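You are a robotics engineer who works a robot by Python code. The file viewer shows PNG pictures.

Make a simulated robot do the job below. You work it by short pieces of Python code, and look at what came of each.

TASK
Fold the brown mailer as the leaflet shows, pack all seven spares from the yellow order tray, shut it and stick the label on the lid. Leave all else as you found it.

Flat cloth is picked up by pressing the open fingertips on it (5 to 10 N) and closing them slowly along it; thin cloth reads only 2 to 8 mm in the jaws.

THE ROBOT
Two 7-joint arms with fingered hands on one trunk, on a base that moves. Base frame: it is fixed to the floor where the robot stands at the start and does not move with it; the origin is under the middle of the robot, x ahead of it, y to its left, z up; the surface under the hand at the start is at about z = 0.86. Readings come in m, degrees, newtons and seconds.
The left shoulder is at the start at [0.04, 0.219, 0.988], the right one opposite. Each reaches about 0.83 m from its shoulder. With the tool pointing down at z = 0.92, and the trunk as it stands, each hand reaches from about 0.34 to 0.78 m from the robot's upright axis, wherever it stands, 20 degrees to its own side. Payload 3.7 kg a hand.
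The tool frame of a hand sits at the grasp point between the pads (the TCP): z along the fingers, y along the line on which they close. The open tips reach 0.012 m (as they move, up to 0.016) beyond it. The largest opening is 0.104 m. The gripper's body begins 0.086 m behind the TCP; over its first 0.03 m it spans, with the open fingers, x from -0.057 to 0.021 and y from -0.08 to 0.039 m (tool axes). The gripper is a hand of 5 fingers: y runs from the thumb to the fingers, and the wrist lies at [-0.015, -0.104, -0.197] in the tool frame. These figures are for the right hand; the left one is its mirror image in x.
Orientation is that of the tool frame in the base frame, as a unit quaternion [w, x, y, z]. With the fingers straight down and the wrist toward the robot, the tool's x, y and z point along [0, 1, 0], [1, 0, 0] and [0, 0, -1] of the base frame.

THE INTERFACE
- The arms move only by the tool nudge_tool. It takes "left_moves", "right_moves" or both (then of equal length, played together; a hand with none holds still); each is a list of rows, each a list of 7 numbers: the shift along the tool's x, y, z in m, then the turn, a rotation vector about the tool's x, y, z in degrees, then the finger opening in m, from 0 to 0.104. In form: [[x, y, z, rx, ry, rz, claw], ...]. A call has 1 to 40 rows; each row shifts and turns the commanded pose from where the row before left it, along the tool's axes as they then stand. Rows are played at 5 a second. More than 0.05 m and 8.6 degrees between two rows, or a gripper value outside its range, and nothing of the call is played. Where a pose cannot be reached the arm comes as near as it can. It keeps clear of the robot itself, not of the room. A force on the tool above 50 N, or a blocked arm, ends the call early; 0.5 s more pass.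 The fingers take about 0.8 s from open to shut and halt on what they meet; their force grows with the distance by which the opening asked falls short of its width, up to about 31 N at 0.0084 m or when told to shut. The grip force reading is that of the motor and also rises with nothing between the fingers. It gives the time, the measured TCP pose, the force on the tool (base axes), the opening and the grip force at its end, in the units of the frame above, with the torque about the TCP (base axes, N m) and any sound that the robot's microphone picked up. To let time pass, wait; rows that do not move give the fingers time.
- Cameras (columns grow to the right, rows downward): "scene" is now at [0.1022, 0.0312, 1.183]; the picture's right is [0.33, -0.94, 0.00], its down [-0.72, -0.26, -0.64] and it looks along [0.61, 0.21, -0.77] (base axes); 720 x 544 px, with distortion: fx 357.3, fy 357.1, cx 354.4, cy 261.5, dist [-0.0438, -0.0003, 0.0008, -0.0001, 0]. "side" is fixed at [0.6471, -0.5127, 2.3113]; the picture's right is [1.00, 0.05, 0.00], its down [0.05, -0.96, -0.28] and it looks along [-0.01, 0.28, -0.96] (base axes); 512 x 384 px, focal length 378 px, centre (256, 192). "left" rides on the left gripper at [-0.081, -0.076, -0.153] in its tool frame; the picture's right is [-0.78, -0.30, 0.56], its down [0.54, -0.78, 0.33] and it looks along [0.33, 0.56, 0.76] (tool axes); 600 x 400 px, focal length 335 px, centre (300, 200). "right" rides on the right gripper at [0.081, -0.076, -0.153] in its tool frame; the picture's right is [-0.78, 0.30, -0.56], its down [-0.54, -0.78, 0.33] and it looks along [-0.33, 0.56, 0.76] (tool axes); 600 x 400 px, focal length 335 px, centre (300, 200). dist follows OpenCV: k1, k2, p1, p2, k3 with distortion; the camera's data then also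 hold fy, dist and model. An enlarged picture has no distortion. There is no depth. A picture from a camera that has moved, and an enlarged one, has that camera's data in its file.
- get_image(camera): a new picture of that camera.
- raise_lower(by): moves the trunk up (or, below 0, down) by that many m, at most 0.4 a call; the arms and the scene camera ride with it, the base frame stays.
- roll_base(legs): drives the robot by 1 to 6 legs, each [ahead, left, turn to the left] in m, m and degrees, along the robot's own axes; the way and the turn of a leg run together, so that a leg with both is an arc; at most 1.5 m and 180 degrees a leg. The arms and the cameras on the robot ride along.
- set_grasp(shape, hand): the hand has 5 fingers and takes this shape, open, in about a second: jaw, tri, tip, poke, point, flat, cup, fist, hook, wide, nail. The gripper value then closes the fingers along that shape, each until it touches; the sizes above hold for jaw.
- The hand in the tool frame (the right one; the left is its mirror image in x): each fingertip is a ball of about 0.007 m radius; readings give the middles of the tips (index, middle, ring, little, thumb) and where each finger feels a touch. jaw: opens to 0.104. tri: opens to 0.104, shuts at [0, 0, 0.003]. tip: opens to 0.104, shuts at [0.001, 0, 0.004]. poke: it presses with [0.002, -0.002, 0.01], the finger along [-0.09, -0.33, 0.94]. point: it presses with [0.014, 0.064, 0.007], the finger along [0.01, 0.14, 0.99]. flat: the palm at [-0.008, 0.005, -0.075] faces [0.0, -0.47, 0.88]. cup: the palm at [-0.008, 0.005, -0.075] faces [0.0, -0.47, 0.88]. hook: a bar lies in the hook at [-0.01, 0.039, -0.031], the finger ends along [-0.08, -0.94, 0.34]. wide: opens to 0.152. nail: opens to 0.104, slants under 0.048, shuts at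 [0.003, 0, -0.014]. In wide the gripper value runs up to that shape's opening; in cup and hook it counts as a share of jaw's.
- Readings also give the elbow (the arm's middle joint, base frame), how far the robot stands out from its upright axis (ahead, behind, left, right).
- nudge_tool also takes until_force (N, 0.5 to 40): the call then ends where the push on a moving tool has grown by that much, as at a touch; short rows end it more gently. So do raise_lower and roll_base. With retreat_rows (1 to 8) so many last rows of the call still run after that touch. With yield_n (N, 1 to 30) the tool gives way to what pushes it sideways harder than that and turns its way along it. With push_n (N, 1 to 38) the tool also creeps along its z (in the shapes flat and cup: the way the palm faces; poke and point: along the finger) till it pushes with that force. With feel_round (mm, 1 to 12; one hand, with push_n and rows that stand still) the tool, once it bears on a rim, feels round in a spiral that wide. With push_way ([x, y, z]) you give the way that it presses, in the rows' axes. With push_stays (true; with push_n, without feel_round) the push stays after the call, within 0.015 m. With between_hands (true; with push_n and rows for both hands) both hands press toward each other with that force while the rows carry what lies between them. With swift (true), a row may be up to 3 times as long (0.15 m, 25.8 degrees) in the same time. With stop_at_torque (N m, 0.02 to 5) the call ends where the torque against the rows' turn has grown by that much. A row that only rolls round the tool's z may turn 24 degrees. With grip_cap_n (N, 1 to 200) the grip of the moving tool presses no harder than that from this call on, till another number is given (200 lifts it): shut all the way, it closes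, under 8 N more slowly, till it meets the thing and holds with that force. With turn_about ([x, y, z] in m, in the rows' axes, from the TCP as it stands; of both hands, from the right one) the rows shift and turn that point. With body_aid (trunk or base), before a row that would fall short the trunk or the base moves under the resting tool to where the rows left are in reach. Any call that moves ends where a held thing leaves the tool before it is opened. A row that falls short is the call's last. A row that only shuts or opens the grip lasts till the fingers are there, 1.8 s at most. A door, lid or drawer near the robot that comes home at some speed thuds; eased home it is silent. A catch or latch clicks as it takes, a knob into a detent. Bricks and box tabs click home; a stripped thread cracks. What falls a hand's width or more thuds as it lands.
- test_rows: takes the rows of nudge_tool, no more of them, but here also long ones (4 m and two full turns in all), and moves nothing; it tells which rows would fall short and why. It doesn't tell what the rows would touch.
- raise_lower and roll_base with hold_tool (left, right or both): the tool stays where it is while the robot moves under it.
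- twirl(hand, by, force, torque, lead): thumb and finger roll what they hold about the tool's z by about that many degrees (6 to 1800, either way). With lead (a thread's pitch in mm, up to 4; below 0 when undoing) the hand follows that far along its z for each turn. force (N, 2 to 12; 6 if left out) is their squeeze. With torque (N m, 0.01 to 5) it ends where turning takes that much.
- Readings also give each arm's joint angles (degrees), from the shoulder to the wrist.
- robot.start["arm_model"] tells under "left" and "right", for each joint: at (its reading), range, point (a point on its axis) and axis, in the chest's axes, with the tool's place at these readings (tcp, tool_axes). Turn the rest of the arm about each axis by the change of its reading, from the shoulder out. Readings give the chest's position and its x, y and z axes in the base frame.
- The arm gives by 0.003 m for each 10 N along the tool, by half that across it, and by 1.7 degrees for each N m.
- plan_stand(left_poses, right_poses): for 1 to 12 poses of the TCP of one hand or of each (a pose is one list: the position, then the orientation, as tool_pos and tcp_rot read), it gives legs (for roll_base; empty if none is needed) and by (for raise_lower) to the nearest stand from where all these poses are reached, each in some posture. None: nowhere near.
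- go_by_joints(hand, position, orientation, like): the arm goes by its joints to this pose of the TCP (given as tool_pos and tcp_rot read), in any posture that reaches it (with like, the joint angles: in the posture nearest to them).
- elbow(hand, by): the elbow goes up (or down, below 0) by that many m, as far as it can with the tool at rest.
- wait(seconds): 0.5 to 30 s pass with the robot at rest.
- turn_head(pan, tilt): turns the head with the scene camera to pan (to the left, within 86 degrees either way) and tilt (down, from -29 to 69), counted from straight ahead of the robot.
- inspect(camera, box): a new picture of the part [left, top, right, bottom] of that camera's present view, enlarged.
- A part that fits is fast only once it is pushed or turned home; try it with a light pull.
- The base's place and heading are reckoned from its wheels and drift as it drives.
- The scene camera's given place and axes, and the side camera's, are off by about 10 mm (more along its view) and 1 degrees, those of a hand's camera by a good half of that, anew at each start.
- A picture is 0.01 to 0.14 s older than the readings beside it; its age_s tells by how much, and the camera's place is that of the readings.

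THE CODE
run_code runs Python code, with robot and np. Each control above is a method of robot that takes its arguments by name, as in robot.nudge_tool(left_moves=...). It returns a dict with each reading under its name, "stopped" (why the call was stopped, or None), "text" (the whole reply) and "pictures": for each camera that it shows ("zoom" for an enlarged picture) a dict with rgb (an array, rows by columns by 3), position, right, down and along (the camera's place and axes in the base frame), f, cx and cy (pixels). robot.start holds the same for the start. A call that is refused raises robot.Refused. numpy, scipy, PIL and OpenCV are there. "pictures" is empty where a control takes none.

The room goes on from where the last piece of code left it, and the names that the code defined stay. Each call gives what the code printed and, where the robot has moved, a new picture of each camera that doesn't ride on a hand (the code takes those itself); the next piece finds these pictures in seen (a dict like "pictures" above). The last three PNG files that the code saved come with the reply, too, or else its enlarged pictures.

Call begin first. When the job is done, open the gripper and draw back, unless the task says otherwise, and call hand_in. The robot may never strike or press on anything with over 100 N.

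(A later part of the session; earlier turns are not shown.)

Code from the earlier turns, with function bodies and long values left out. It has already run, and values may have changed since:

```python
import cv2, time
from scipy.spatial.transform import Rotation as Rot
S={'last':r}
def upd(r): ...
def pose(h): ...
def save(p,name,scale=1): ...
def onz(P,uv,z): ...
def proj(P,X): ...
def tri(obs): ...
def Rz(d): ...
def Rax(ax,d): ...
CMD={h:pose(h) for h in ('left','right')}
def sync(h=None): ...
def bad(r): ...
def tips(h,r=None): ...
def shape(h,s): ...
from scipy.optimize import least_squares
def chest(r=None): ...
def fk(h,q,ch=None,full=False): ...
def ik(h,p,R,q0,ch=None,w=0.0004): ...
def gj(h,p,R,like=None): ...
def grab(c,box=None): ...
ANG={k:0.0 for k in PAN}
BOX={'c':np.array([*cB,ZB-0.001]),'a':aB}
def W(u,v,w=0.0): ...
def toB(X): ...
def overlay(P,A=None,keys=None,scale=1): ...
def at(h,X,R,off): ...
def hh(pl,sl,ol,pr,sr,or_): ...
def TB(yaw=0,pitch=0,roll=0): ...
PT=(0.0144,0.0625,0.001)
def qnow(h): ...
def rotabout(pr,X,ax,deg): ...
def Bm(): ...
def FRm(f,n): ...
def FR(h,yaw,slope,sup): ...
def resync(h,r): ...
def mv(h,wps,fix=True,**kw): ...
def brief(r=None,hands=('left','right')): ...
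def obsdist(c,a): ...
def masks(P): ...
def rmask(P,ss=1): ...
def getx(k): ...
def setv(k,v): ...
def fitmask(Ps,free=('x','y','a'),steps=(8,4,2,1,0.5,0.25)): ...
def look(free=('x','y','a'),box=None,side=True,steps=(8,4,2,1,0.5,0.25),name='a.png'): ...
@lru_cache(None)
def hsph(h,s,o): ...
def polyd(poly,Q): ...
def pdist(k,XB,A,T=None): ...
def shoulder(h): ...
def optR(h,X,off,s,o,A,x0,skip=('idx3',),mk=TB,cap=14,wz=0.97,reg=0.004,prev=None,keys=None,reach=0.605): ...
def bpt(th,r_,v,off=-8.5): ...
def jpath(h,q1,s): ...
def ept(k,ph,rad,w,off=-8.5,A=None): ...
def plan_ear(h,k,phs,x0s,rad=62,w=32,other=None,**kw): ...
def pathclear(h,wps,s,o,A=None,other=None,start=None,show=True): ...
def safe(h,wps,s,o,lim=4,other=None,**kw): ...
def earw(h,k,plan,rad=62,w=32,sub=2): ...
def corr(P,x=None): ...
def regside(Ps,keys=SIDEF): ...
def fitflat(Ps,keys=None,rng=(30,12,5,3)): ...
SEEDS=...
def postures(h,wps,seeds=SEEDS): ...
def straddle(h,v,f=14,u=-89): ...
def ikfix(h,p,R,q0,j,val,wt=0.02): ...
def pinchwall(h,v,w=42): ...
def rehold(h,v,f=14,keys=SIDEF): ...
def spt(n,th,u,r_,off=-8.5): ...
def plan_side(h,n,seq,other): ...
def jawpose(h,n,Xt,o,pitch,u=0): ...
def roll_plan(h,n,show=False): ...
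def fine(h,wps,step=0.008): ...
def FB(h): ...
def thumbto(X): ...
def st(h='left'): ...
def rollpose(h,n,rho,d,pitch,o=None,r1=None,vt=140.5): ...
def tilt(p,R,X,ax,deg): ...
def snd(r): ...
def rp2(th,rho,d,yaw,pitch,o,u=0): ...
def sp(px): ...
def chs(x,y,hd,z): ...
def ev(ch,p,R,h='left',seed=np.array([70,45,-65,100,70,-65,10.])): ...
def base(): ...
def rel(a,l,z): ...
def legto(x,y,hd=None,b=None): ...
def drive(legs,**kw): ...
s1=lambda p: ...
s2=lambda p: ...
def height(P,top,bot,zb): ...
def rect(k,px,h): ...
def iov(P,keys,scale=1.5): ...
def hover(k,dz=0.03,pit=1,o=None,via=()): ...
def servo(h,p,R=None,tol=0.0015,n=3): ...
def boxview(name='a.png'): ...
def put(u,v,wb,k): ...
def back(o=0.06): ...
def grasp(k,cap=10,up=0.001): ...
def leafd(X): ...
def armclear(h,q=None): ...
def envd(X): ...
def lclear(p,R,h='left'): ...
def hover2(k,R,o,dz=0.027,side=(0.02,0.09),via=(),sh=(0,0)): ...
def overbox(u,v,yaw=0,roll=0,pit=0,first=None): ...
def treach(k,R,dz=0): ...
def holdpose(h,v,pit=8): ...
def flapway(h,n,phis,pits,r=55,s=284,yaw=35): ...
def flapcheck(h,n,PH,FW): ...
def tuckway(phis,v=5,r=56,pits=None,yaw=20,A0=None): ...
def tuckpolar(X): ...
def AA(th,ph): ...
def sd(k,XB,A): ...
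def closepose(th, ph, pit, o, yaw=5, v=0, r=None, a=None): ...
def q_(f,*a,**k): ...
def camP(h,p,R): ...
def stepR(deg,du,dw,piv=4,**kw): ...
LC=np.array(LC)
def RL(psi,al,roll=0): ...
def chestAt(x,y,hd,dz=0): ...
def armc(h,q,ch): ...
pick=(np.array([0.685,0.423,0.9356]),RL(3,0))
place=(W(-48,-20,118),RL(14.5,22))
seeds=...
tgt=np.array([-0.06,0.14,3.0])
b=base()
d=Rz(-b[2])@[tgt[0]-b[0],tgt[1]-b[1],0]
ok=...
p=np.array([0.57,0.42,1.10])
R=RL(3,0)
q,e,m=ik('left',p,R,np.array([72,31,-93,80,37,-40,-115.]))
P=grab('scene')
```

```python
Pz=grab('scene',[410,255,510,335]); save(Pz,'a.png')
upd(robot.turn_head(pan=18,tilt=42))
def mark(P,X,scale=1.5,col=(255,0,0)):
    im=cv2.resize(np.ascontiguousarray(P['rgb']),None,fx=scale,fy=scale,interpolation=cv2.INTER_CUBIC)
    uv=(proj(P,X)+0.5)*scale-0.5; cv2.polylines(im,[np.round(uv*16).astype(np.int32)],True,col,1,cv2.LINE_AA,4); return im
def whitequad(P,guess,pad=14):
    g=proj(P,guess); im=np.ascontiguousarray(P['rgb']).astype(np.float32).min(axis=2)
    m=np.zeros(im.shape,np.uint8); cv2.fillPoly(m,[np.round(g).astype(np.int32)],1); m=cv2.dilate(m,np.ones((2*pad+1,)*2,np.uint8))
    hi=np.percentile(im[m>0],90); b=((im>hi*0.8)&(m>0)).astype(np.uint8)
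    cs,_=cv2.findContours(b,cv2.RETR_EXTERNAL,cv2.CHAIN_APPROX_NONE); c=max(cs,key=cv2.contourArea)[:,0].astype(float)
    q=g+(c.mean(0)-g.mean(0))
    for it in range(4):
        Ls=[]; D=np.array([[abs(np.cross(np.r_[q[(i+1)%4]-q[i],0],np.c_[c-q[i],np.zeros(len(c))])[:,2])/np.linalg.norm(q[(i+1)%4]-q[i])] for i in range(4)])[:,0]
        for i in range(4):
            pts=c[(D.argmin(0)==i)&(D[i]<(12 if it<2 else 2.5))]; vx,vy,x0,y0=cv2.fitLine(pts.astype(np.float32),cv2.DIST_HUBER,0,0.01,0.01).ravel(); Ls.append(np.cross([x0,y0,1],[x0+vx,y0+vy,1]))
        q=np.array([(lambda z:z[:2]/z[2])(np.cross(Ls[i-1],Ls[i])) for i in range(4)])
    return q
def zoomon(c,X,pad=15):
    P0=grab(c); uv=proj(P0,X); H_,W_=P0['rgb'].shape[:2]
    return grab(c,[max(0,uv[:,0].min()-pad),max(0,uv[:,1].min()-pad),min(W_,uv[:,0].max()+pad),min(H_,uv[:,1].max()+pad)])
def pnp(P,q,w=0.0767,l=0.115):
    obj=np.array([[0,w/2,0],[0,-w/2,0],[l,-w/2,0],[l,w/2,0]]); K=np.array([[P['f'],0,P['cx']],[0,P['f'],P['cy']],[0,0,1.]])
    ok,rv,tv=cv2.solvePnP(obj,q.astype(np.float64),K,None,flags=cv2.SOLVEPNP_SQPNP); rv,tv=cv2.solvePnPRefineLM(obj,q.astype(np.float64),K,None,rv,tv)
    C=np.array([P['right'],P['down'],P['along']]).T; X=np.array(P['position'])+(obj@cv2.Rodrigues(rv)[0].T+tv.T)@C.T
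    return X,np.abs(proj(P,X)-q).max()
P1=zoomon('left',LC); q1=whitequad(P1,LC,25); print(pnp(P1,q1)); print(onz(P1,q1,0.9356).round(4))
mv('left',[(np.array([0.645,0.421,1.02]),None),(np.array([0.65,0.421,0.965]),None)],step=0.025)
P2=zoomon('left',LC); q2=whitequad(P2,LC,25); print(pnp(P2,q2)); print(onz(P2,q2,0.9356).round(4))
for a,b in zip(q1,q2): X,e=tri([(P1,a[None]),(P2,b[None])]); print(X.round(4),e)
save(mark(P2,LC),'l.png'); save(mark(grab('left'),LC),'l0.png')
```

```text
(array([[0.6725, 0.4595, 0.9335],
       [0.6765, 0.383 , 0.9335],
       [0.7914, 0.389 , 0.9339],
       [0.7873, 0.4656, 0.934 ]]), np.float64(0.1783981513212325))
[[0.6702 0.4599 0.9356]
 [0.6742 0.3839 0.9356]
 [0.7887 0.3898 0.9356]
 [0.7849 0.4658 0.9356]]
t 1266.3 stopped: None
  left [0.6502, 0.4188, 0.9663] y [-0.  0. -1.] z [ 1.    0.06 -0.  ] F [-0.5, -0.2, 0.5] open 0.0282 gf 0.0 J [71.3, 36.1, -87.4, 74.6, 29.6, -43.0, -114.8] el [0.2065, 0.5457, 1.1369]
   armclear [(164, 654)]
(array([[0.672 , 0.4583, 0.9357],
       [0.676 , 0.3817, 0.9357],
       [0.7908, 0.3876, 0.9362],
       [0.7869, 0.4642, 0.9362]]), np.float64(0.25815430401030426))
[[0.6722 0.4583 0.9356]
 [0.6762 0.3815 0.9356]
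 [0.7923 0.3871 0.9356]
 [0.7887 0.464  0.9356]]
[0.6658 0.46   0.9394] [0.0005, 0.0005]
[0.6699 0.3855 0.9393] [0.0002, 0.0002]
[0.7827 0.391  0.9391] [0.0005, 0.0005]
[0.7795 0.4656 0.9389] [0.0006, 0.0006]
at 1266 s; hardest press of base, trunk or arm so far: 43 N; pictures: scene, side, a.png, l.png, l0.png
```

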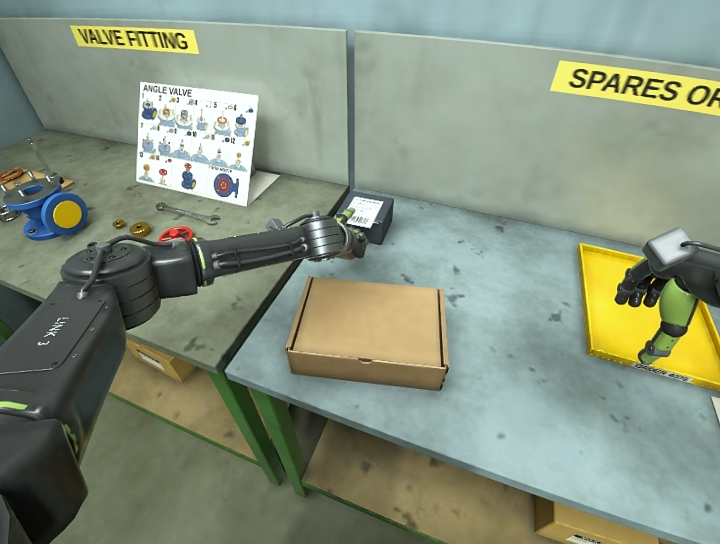

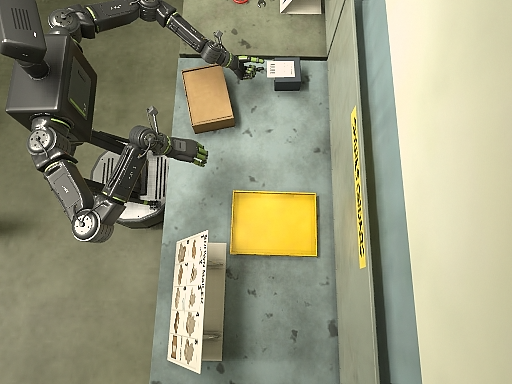

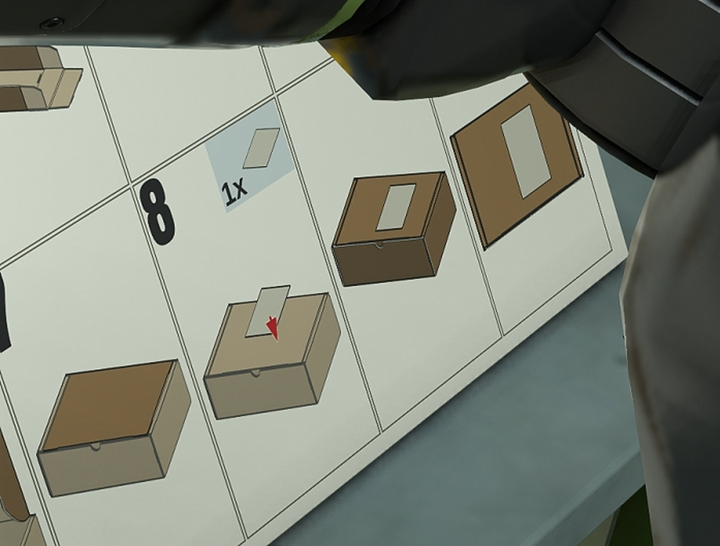

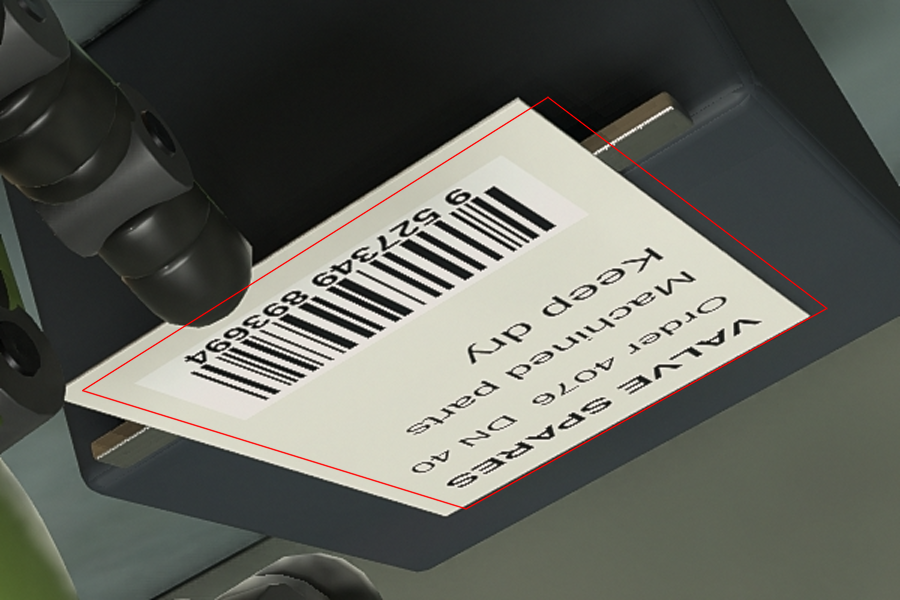

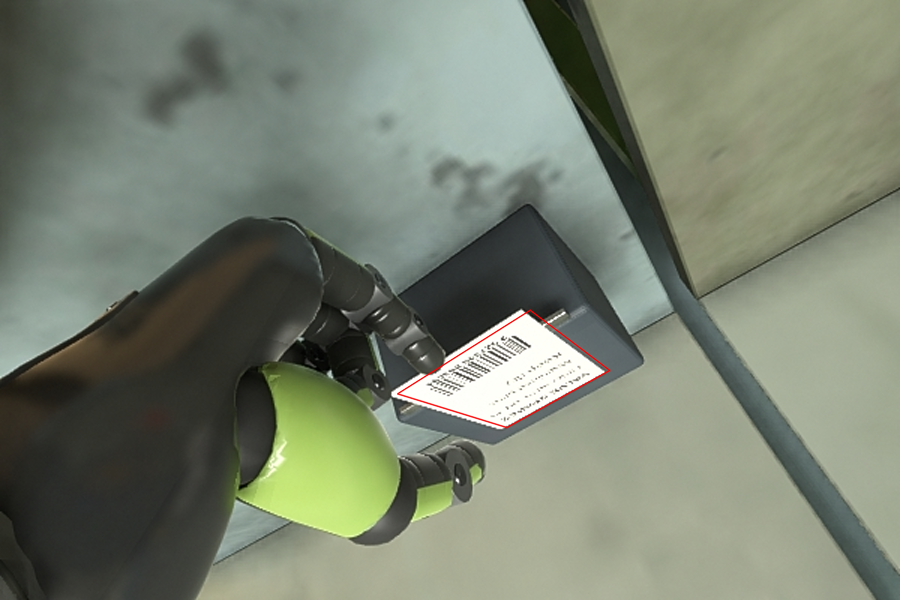

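```python
LC=pnp(P2,q2)[0]; LC[:,2]=0.9356; fe=LC[:2].mean(0); dirL=(LC[2:].mean(0)-fe); dirL/=np.linalg.norm(dirL); psi=np.degrees(np.arctan2(dirL[1],dirL[0])); print(fe,psi)
R=RL(psi,0)
mv('left',[(fe-dirL*0.022,R)],step=0.012,quiet=True); print(servo('left',fe-dirL*0.022,R))
r=mv('left',[(CMD['left'][0]+dirL*0.030,None)],step=0.005,until_force=3,quiet=True); snd(r); print((pose('left')[0]-fe)*1000, r['left_contact_force'], r['stopped'])
P=zoomon('left',LC,25); im=mark(P,LC)
for t in tips('left')[[0,4]]:
    uv=(proj(P,t)[0]+.5)*1.5-.5; d=(t-P['position'])@P['along']; cv2.circle(im,tuple(int(x) for x in uv),int(0.007*P['f']/d*1.5),(0,255,255),1)
save(im,'l.png'); save(grab('side',[245,45,305,95]),'b.png')
```

```text
[0.674  0.42   0.9356] 2.965900911207846
[-0.7177 -1.0554 -0.2   ]
[ 8.5118 -0.1937 -0.3   ] [0.0, 0.9, 0.1] None
at 1269 s; hardest press of base, trunk or arm so far: 43 N; pictures: scene, side, l.png, b.png
```

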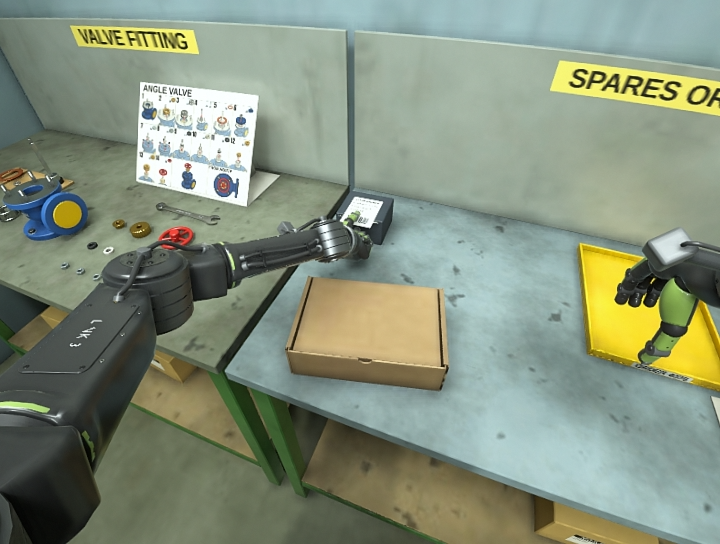

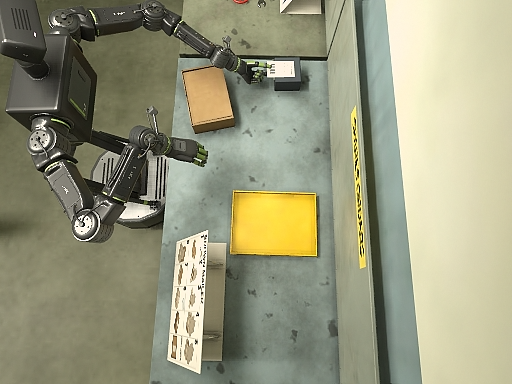

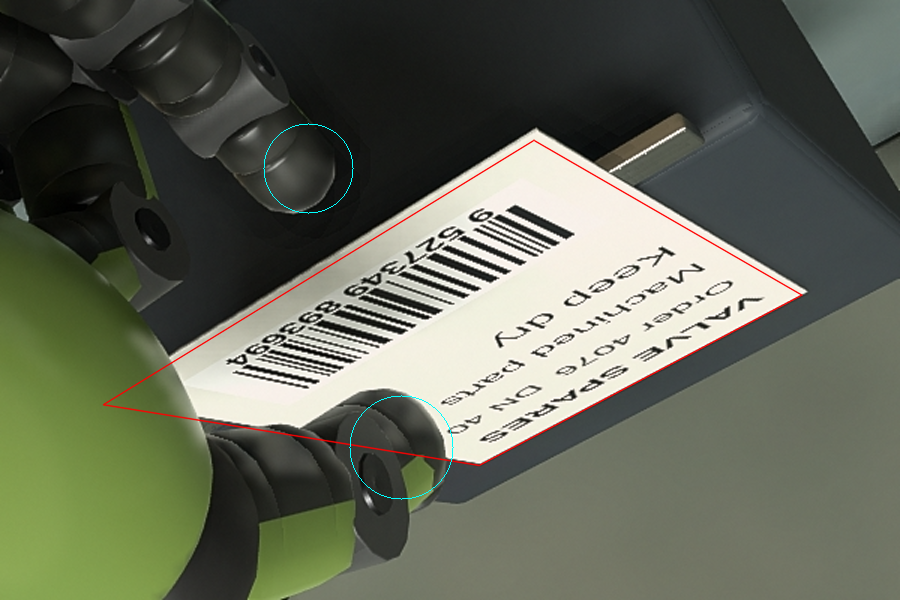

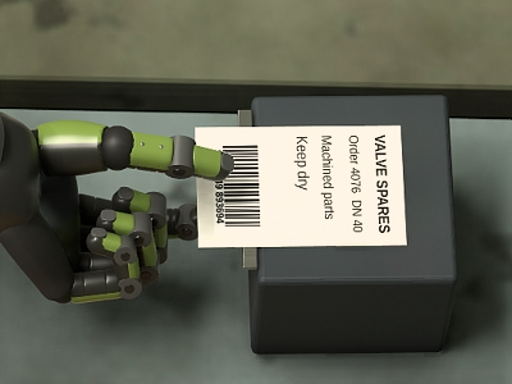

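```python
def sl(r=None):
    r=r or S['last']; print('t',round(r['clock'],1),'F',r['left_contact_force'],'o',r['left_opening'],'gf',r['left_finger_force'],'tips',(np.array(r['left_fingertips'])[[0,4]]*1000).round(1).tolist(),'touch',r.get('left_touch'),r['stopped'])
mv('left',[(CMD['left'][0]+dirL*0.0015+[0,0.001,0.0005],None)],quiet=True,fix=False)
for o in (0.016,0.009,0.005):
    r=mv('left',[(None,None,o)],quiet=True,fix=False,hold=2,grip_cap_n=10); sl(); snd(r)
P=zoomon('left',LC,25); save(mark(P,LC),'l.png')
```

```text
t 1270.9 F [0.1, 1.0, 0.3] o 0.0123 gf 0.1 tips [[-0.9, 13.8, 4.1], [-0.5, -15.2, 3.0]] touch None None
t 1272.0 F [-0.1, -0.2, 0.0] o 0.0071 gf 0.0 tips [[-0.7, 11.1, 3.7], [-0.1, -13.2, 3.4]] touch None None
t 1272.9 F [-0.4, -0.3, 0.0] o 0.005 gf 0.0 tips [[-1.0, 9.2, 4.2], [0.6, -9.8, 2.3]] touch None None
at 1273 s; hardest press of base, trunk or arm so far: 43 N; pictures: scene, side, l.png
```

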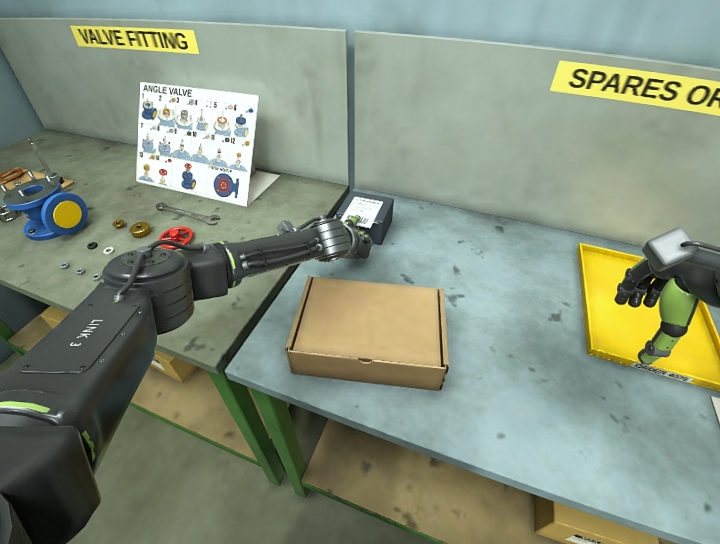

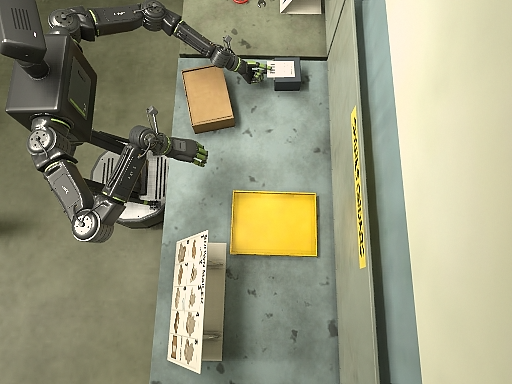

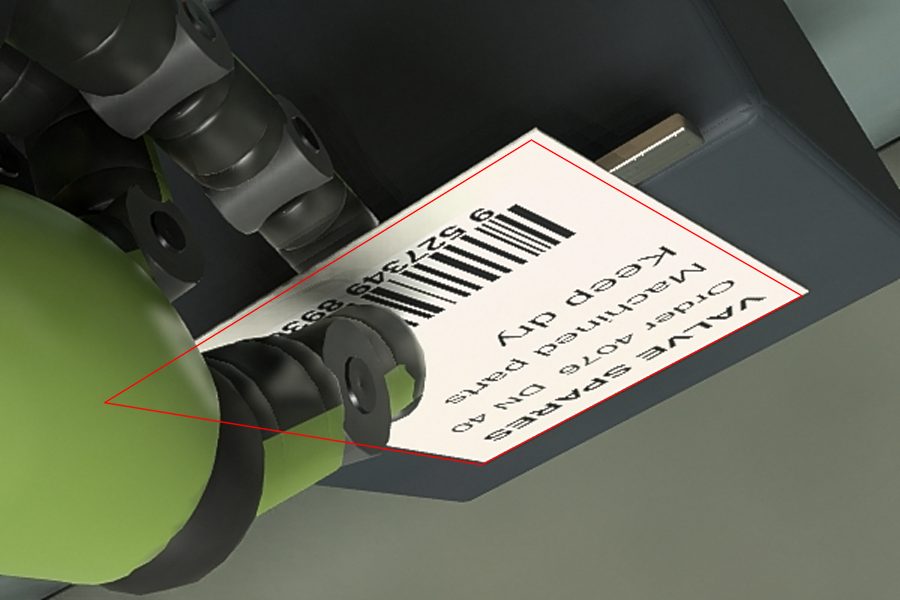

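```python
r=mv('left',[(None,None,0.0)],quiet=True,fix=False,hold=4,grip_cap_n=10); sl(); snd(r)
P=zoomon('left',LC,25); save(mark(P,LC),'l.png'); print(pose('left')[0], CMD['left'][0])
```

```text
t 1274.6 F [0.5, 0.3, 0.2] o 0.0 gf 9.9 tips [[-0.1, 4.5, 3.1], [-0.4, -5.4, 2.9]] touch [[-0.0004, 0.0003, 0.0023], None, None, None, [-0.0002, 0.0002, 0.002]] None
[0.6834 0.4205 0.9366] [0.6835 0.4215 0.9361]
at 1275 s; hardest press of base, trunk or arm so far: 43 N; pictures: scene, side, l.png
```

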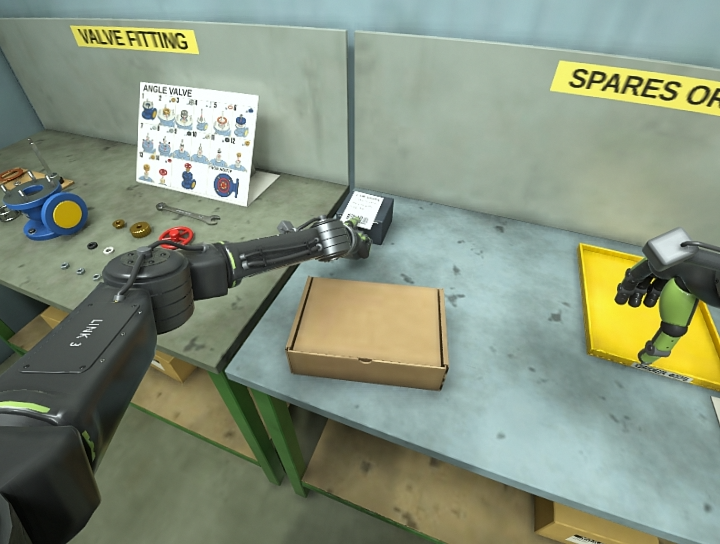

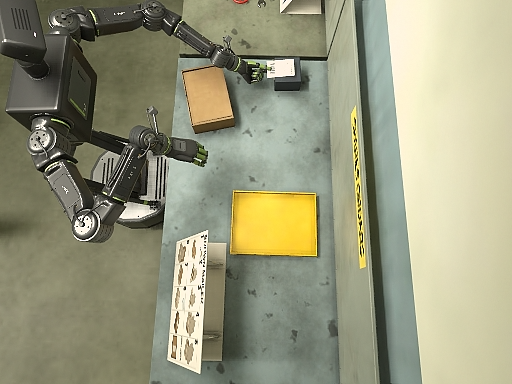

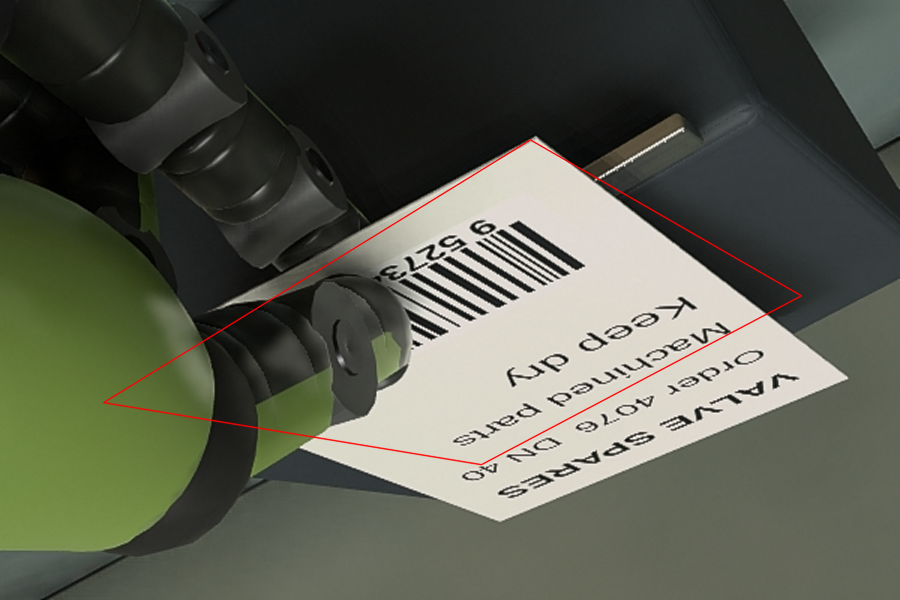

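```python
r=mv('left',[(CMD['left'][0]+[-0.004,0,0.012],None)],step=0.003,quiet=True,fix=False); sl(); snd(r)
r=mv('left',[(CMD['left'][0]+[-0.03,0,0.05],None)],step=0.008,quiet=True,fix=False,hold=1); sl(); snd(r)
p,R=pose('left'); g=np.array([[-0.038,0,-0.009],[0.038,0,-0.009],[0.038,-0.016,0.105],[-0.038,-0.016,0.105]]); G=p+g@R.T
P=zoomon('left',G,25); save(P,'l.png'); Ps=zoomon('scene',G,15); save(Ps,'a.png'); Pd=zoomon('side',G,10); save(Pd,'b.png')
```

```text
t 1275.9 F [0.4, 0.7, 1.3] o 0.0 gf 10.0 tips [[-0.1, 4.5, 3.1], [-0.4, -5.4, 2.9]] touch [[-0.0015, -0.0006, 0.0029], None, None, None, [-0.001, 0.0, 0.0029]] None
t 1277.8 F [-0.1, 0.1, 0.0] o 0.0 gf 9.7 tips [[-0.1, 4.5, 3.1], [-0.4, -5.4, 2.9]] touch [[0.0002, -0.0001, 0.0028], None, None, None, [-0.0011, -0.0002, 0.0028]] None
at 1278 s; hardest press of base, trunk or arm so far: 43 N; pictures: scene, side, l.png, a.png, b.png
```

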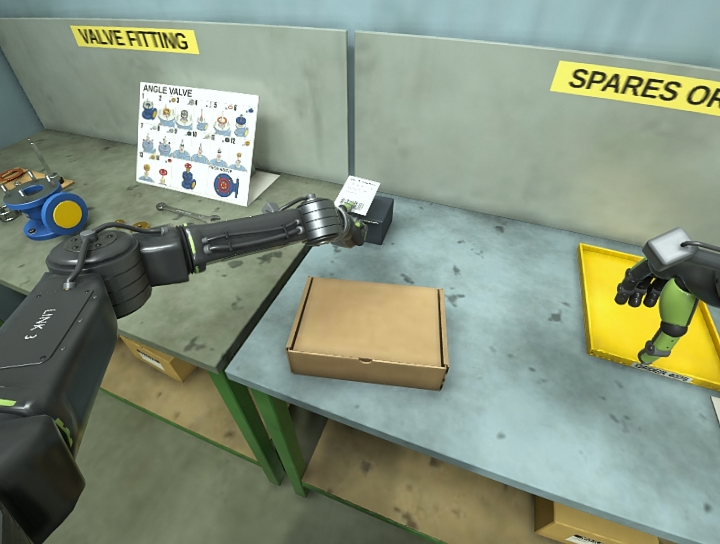

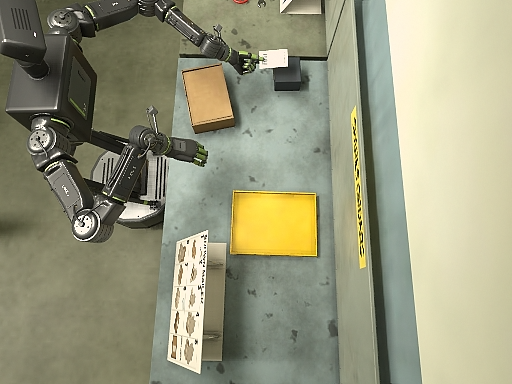

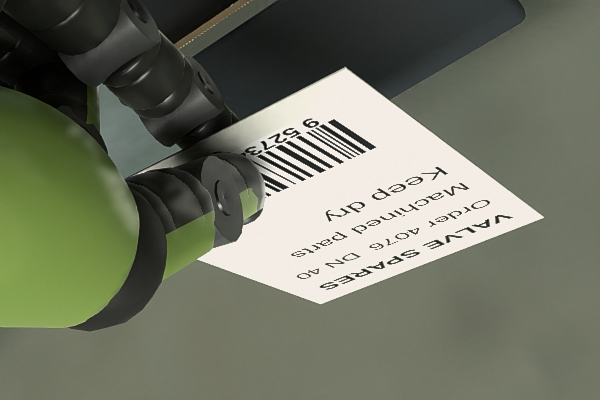

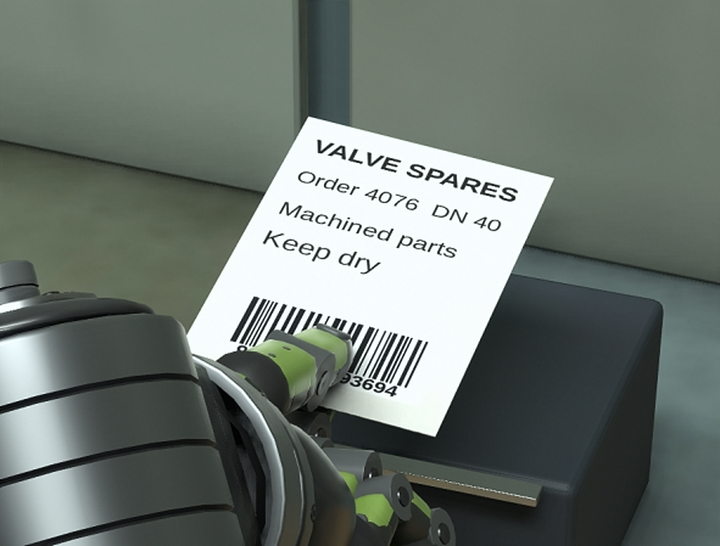

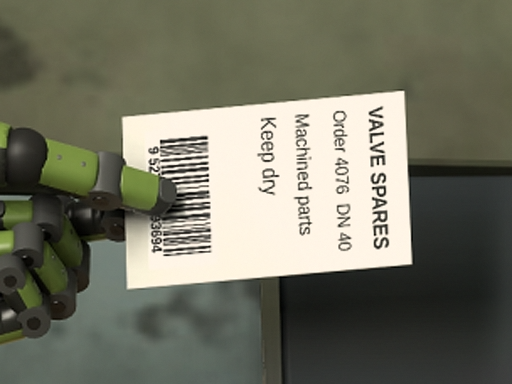

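```python
OBJ=np.array([[0,0.0767/2,0],[0,-0.0767/2,0],[0.115,-0.0767/2,0],[0.115,0.0767/2,0]])  # FL, FR, BR, BL
def fitlab(obs,X0):
    R0=Rot.align_vectors(X0-X0.mean(0),OBJ-OBJ.mean(0))[0]; t0=X0.mean(0)-R0.apply(OBJ.mean(0))
    def XX(x): return (Rot.from_rotvec(x[:3])*R0).apply(OBJ)+t0+x[3:]
    def f(x):
        X=XX(x); return np.concatenate([(proj(P_,X[i])[0]-uv)/P_['f']*np.linalg.norm(X[i]-P_['position'])*1000 for P_,i,uv in obs])
    s=least_squares(f,np.zeros(6),x_scale=[1,1,1,.1,.1,.1]); print('res',np.linalg.norm(s.fun.reshape(-1,2),axis=1).round(1)); return XX(s.x)
obs=[(P,0,(346,68)),(P,3,(544,217)),(P,2,(321,304)),(Ps,1,(435,436)),(Ps,2,(554,178)),(Ps,3,(308,116)),(Pd,0,(122,116.5)),(Pd,1,(128,288.5)),(Pd,2,(412,263.5)),(Pd,3,(404,90.5))]
X=fitlab(obs,G); LT=(X-p)@R; print((LT*1000).round(1)); print(X.round(4))
a=LT[2:].mean(0)-LT[:2].mean(0); b=LT[[1,2]].mean(0)-LT[[0,3]].mean(0)
print('pitch up',np.degrees(np.arctan2(-a[1],a[2])),'yaw left',np.degrees(np.arctan2(-a[0],a[2])),'roll (right side down)',np.degrees(np.arctan2(b[1],b[0])))
```

```text
res [2.6 1.3 2.4 1.2 1.4 1.6 1.7 1.7 2.1 2.2]
[[-40.8  -0.8  -7.4]
 [ 35.7   5.1  -6.4]
 [ 35.5 -10.4 107.5]
 [-41.  -16.4 106.6]]
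[[0.6405 0.4606 1.    ]
 [0.6449 0.3843 0.9939]
 [0.7587 0.3896 1.0094]
 [0.7543 0.4659 1.0155]]
pitch up 7.791435635129779 yaw left 0.07570291248201033 roll (right side down) 4.483397885309088
at 1278 s; hardest press of base, trunk or arm so far: 43 N; pictures: none, as the robot has not moved
```

```python
ANG.update(back=89,lid=92.2,tuck=87,front=89.5)
WL=79.0
def labpose(al,up=0,du=0,dv=0,dyaw=0):
    # TCP pose so that the label's far edge lies at the target line, tilted by al
    Rl=Rz(BOX['a']+dyaw)@Rax([0,1,0],al); far=W(57.5+du,-20+dv,WL+up)
    T=(OBJ-[0.115,0,0])@Rl.T+far
    Rr_=Rot.align_vectors(T-T.mean(0),LT-LT.mean(0))[0].as_matrix(); return T.mean(0)-Rr_@LT.mean(0),Rr_
def boxd(X):
    XB=toB(X); return np.linalg.norm(np.maximum(0,np.abs(XB-[0,0,39])-[88,134,40.5]),axis=1)
for al in (12,15,18,21):
    p_,R_=labpose(al); out=[]
    for o in (0,0.012):
        C,Rr,Nn=hsph('left','tip',o); d=boxd(p_+C@R_.T)-Rr*1000; out.append((round(d.min(),1),str(Nn[d.argmin()])))
    q,e,m=ik('left',p_,R_,np.array([92,32,-107,127,51,-86,-70.])); print(al,toB(p_).round(0),out,q.round(0),round(e,3),round(m),armc('left',q,chest()))
pl=labpose(17)
for shp,off in (('point',PT),('poke',np.array([0.002,0.0,0.003]))):
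  for yaw in (45,60,75):
    for pit in (0,15):
        w=at('right',W(43,-20,90),TB(yaw,pit),off); q,e,m=ik('right',*w,qnow('right'))
        print(shp,yaw,pit,hh(pl,'tip',0.012,w,shp,0.104),q.round(0),round(e,3),round(m),armc('right',q,chest())[:3])
print(PT)
```

```text
12 [-48. -22. 103.] [(np.float64(-3.5), 'mid1'), (np.float64(-3.5), 'mid1')] [  87.   27. -107.  124.   45.  -86.  -63.] 0.0 20 (224, 170, 524, array([0.25, 0.5 , 1.2 ]))
15 [-46. -22. 108.] [(np.float64(4.1), 'mid1'), (np.float64(4.1), 'mid1')] [  89.   28. -106.  123.   50.  -84.  -65.] 0.0 21 (237, 177, 525, array([0.25, 0.51, 1.21]))
18 [-45. -22. 114.] [(np.float64(11.7), 'mid1'), (np.float64(11.7), 'mid1')] [  91.   28. -104.  122.   56.  -83.  -68.] 0.0 22 (249, 184, 527, array([0.25, 0.51, 1.22]))
21 [-43. -22. 119.] [(np.float64(19.2), 'mid1'), (np.float64(18.5), 'idx2')] [  92.   29. -103.  120.   61.  -81.  -71.] 0.0 24 (261, 191, 528, array([0.25, 0.51, 1.23]))
point 45 0 (np.str_('wrist'), np.str_('cam'), 0) [ 71.  18. -76.  86.  65. -60.  10.] 0.0 41 (203, 161, 184)
point 45 15 (np.str_('palm'), np.str_('cam'), 5) [ 57.  23. -67.  93.  54. -47.   7.] 0.0 46 (142, 120, 164)
point 60 0 (np.str_('wrist'), np.str_('cam'), 40) [ 71.  15. -73.  75.  80. -60. -18.] 0.0 38 (204, 165, 192)
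point 60 15 (np.str_('palm'), np.str_('cam'), 48) [ 58.  20. -62.  80.  79. -50. -27.] 0.0 43 (146, 131, 171)
point 75 0 (np.str_('th3'), np.str_('th3'), 59) [ 73.   9. -71.  59.  92. -67. -44.] 0.0 32 (212, 167, 216)
point 75 15 (np.str_('th3'), np.str_('th3'), 61) [ 63.  14. -62.  62.  98. -60. -56.] 0.0 37 (167, 138, 192)
poke 45 0 (np.str_('wrist'), np.str_('cam'), 17) [ 74.   6. -78.  71.  67. -57.   8.] 0.0 29 (217, 157, 231)
poke 45 15 (np.str_('wrist'), np.str_('cam'), -16) [ 64.  13. -72.  82.  55. -46.  10.] 0.0 36 (169, 126, 194)
poke 60 0 (np.str_('wrist'), np.str_('cam'), 23) [ 74.   4. -76.  63.  80. -58. -17.] 0.0 27 (217, 158, 239)
poke 60 15 (np.str_('palm'), np.str_('cam'), 14) [ 65.  12. -69.  73.  79. -47. -22.] 0.0 35 (171, 130, 201)
poke 75 0 (np.str_('wrist'), np.str_('cam'), 43) [ 75.   0. -74.  52.  92. -64. -42.] 0.0 23 (222, 159, 259)
poke 75 15 (np.str_('palm'), np.str_('cam'), 48) [ 66.   6. -64.  59.  94. -58. -50.] 0.0 29 (177, 132, 223)
(0.0144, 0.0625, 0.001)
at 1278 s; hardest press of base, trunk or arm so far: 43 N; pictures: none, as the robot has not moved
```

```python
AL=17
hi=labpose(AL,up=70); lo=labpose(AL,up=15)
wps=[(np.array([0.60,0.39,1.08]),RL(6,8)),hi,lo]
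pathclear('left',wps,'tip',0.0); postures('left',wps,seeds=[])
r=mv('left',wps[:2],step=0.02,ang=3,fix=False); sl(); snd(r)
if not bad(r):
    r=mv('left',[lo],step=0.01,fix=False,quiet=True,hold=1); print(servo('left',*lo)); sl()
TGT=np.array([W(-57.5,18.35,77),W(-57.5,-58.35,77),W(57.5,-58.35,79),W(57.5,18.35,79)])
def labnow(): p,R=pose('left'); return p+LT@R.T
def show(c,pad=10,sc=1):
    BX=np.array([W(u,v,78) for u,v in ((-88,134),(-88,-134),(88,-134),(88,134))])
    P=zoomon(c,BX,pad) if c in('scene','side') else grab(c)
    im=cv2.resize(overlay(P,keys=['lid','rimL','rimR']),None,fx=sc,fy=sc,interpolation=cv2.INTER_CUBIC)
    for X,col in ((TGT,(0,160,0)),(labnow(),(0,0,255))):
        uv=(proj(P,X)+.5)*sc-.5; cv2.polylines(im,[np.round(uv*16).astype(np.int32)],True,col,1,cv2.LINE_AA,4)
    return P,im
Pa,im=show('left',sc=1.5); save(im,'l.png'); Pb,im=show('side',sc=1.5); save(im,'b.png'); Pc,im=show('scene'); save(im,'a.png')
```

```text
path [(36, 'env', 'idx3'), (80, 'front', 'mid1'), (25, 'front', 'mid1')]
0 margin 20 arm [260 529] [  88.   40.  -89.   92.   49.  -65. -117.] -> [  93.   28. -105.  123.   57.  -83.  -67.]
t 1282.2 stopped: None
  left [0.3904, 0.2598, 1.0444] y [-0.39 -0.18 -0.91] z [ 0.88  0.21 -0.42] F [-0.1, 0.1, -0.4] open 0.0 gf 10.2 J [83.6, 28.9, -82.8, 123.8, 58.8, -99.8, -76.5] el [0.2411, 0.5141, 1.1934]
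  > left_touch: [[-0.0011, 0.0003, 0.003], -, -, -, [-0.0007, 0.0006, 0.0034]]
   armclear [(270, 538)]
t 1282.2 F [-0.1, 0.1, -0.4] o 0.0 gf 10.2 tips [[-0.1, 4.5, 3.1], [-0.4, -5.4, 2.9]] touch [[-0.0011, 0.0003, 0.003], None, None, None, [-0.0007, 0.0006, 0.0034]] None
[-0.9637 -0.4221  0.0307]
t 1283.7 F [0.0, -0.1, -0.1] o 0.0 gf 9.7 tips [[-0.1, 4.5, 3.1], [-0.4, -5.4, 2.9]] touch [[-0.001, -0.0002, 0.0027], None, None, None, [-0.0015, -0.0002, 0.0031]] None
at 1284 s; hardest press of base, trunk or arm so far: 43 N; pictures: scene, side, l.png, b.png, a.png
```

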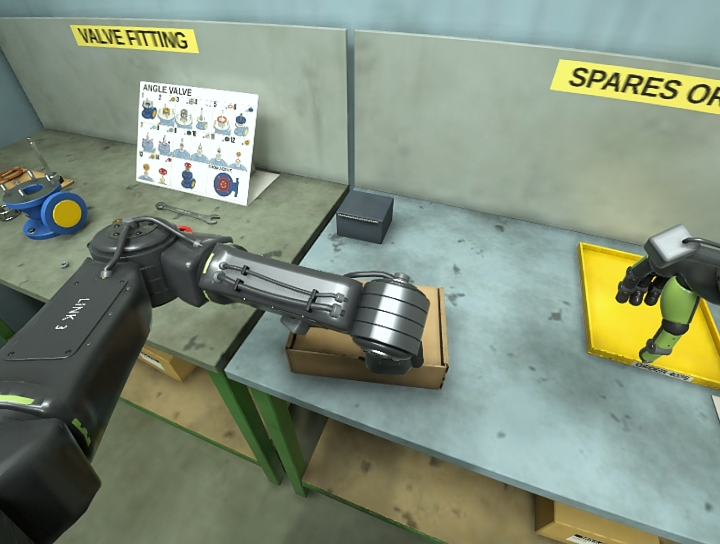

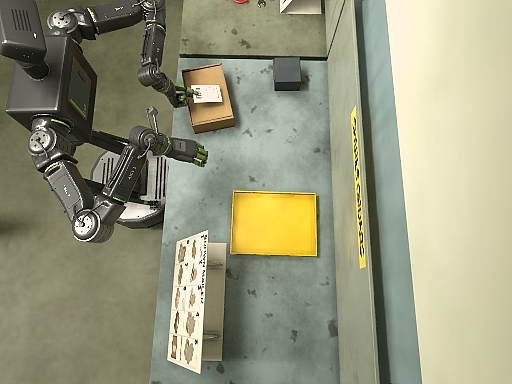

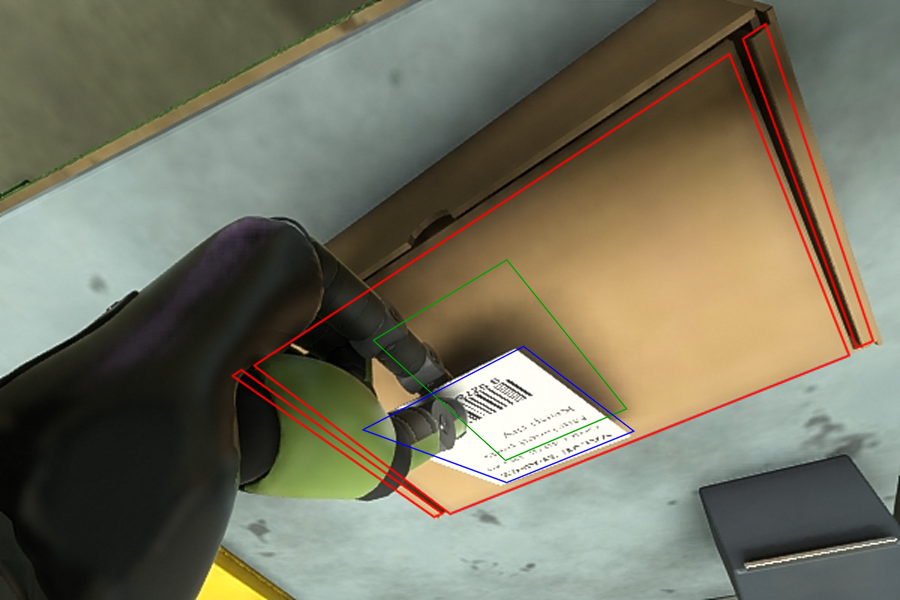

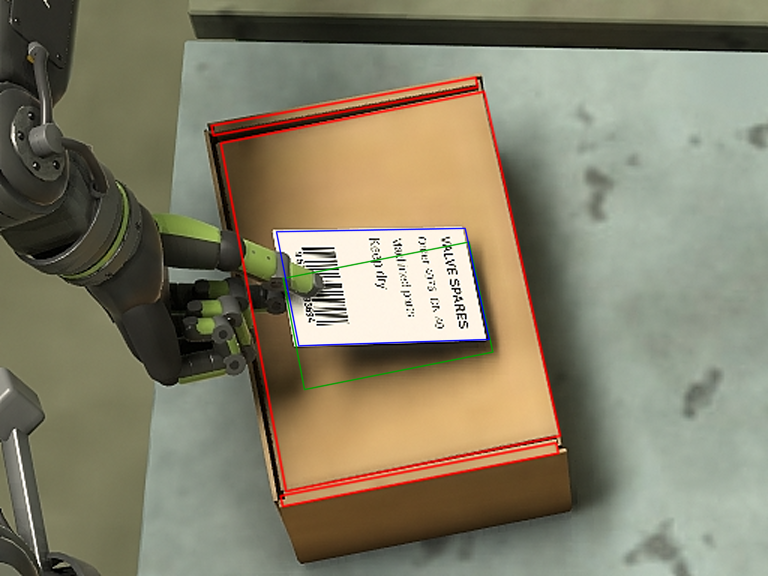

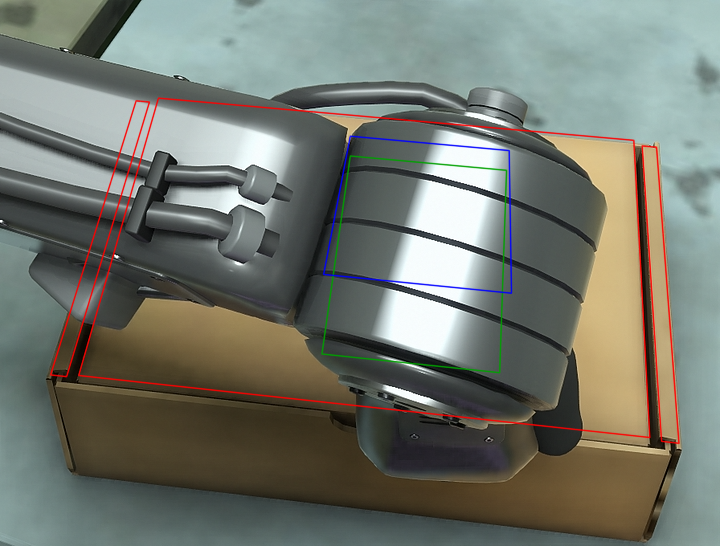

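```python
shape('right','point'); sync('right')
RP=TB(68,5)
def pin(u,v,w,R=None): return at('right',W(u,v,w),RP if R is None else R,PT)
wps=[pin(40,-170,220,TB(40,5)),pin(43,-20,150),pin(43,-20,125)]
postures('right',wps+[pin(43,-20,88)],seeds=[])
safe('right',wps,'point',0.104,lim=15,other=(pose('left'),'tip',0.0),step=0.03)
print(servo('right',*wps[-1]))
tg=labpose(AL,up=0.5,dv=-0.5); d=tg[0]-lo[0]
r=mv('left',[(CMD['left'][0]+d,None)],step=0.003,fix=False,quiet=True,hold=2); sl(); snd(r); print(toB(labnow()).round(1))
Pa,im=show('left',sc=1.5); save(im,'l.png'); Pr,im=show('right',sc=1.5); save(im,'r.png'); Pb,im=show('side',sc=1.5); save(im,'b.png')
```

```text
0 margin 37 arm [187 179] [ 82.  40. -70.  96.  83. -63.   3.] -> [ 68.  14. -68.  69.  87. -60. -35.]
path [(137, 'hand', 'wrist/cam'), (65, 'lid', 'idx3'), (40, 'lid', 'idx3')]
t 1288.8 stopped: None
  right [0.4808, 0.2202, 0.9823] y [0.13 0.99 0.08] z [ 0.01  0.08 -1.  ] F [-0.3, -0.1, -0.8] open 0.096 gf 0.1 J [79.4, 17.2, -80.8, 71.2, 99.3, -55.5, -32.4] el [0.298, -0.1336, 1.1661]
  > left_touch: [[-0.0012, 0.0003, 0.0025], -, -, -, [-0.0014, 0.0002, 0.0036]]
   armclear [(240, 193)]
[ 1.1497 -0.1659  0.951 ]
t 1292.4 F [0.4, -0.9, -0.3] o 0.0 gf 10.2 tips [[-2.0, 5.0, 4.5], [-0.4, -5.5, 1.8]] touch [[-0.0012, 0.0004, 0.0032], None, None, None, [-0.0004, -0.0001, 0.0033]] None
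[[-53.2  17.8 114.4]
 [-53.4 -58.9 114.5]
 [ 56.6 -59.1  80.8]
 [ 56.7  17.6  80.8]]
at 1292 s; hardest press of base, trunk or arm so far: 43 N; pictures: scene, side, l.png, r.png, b.png
```

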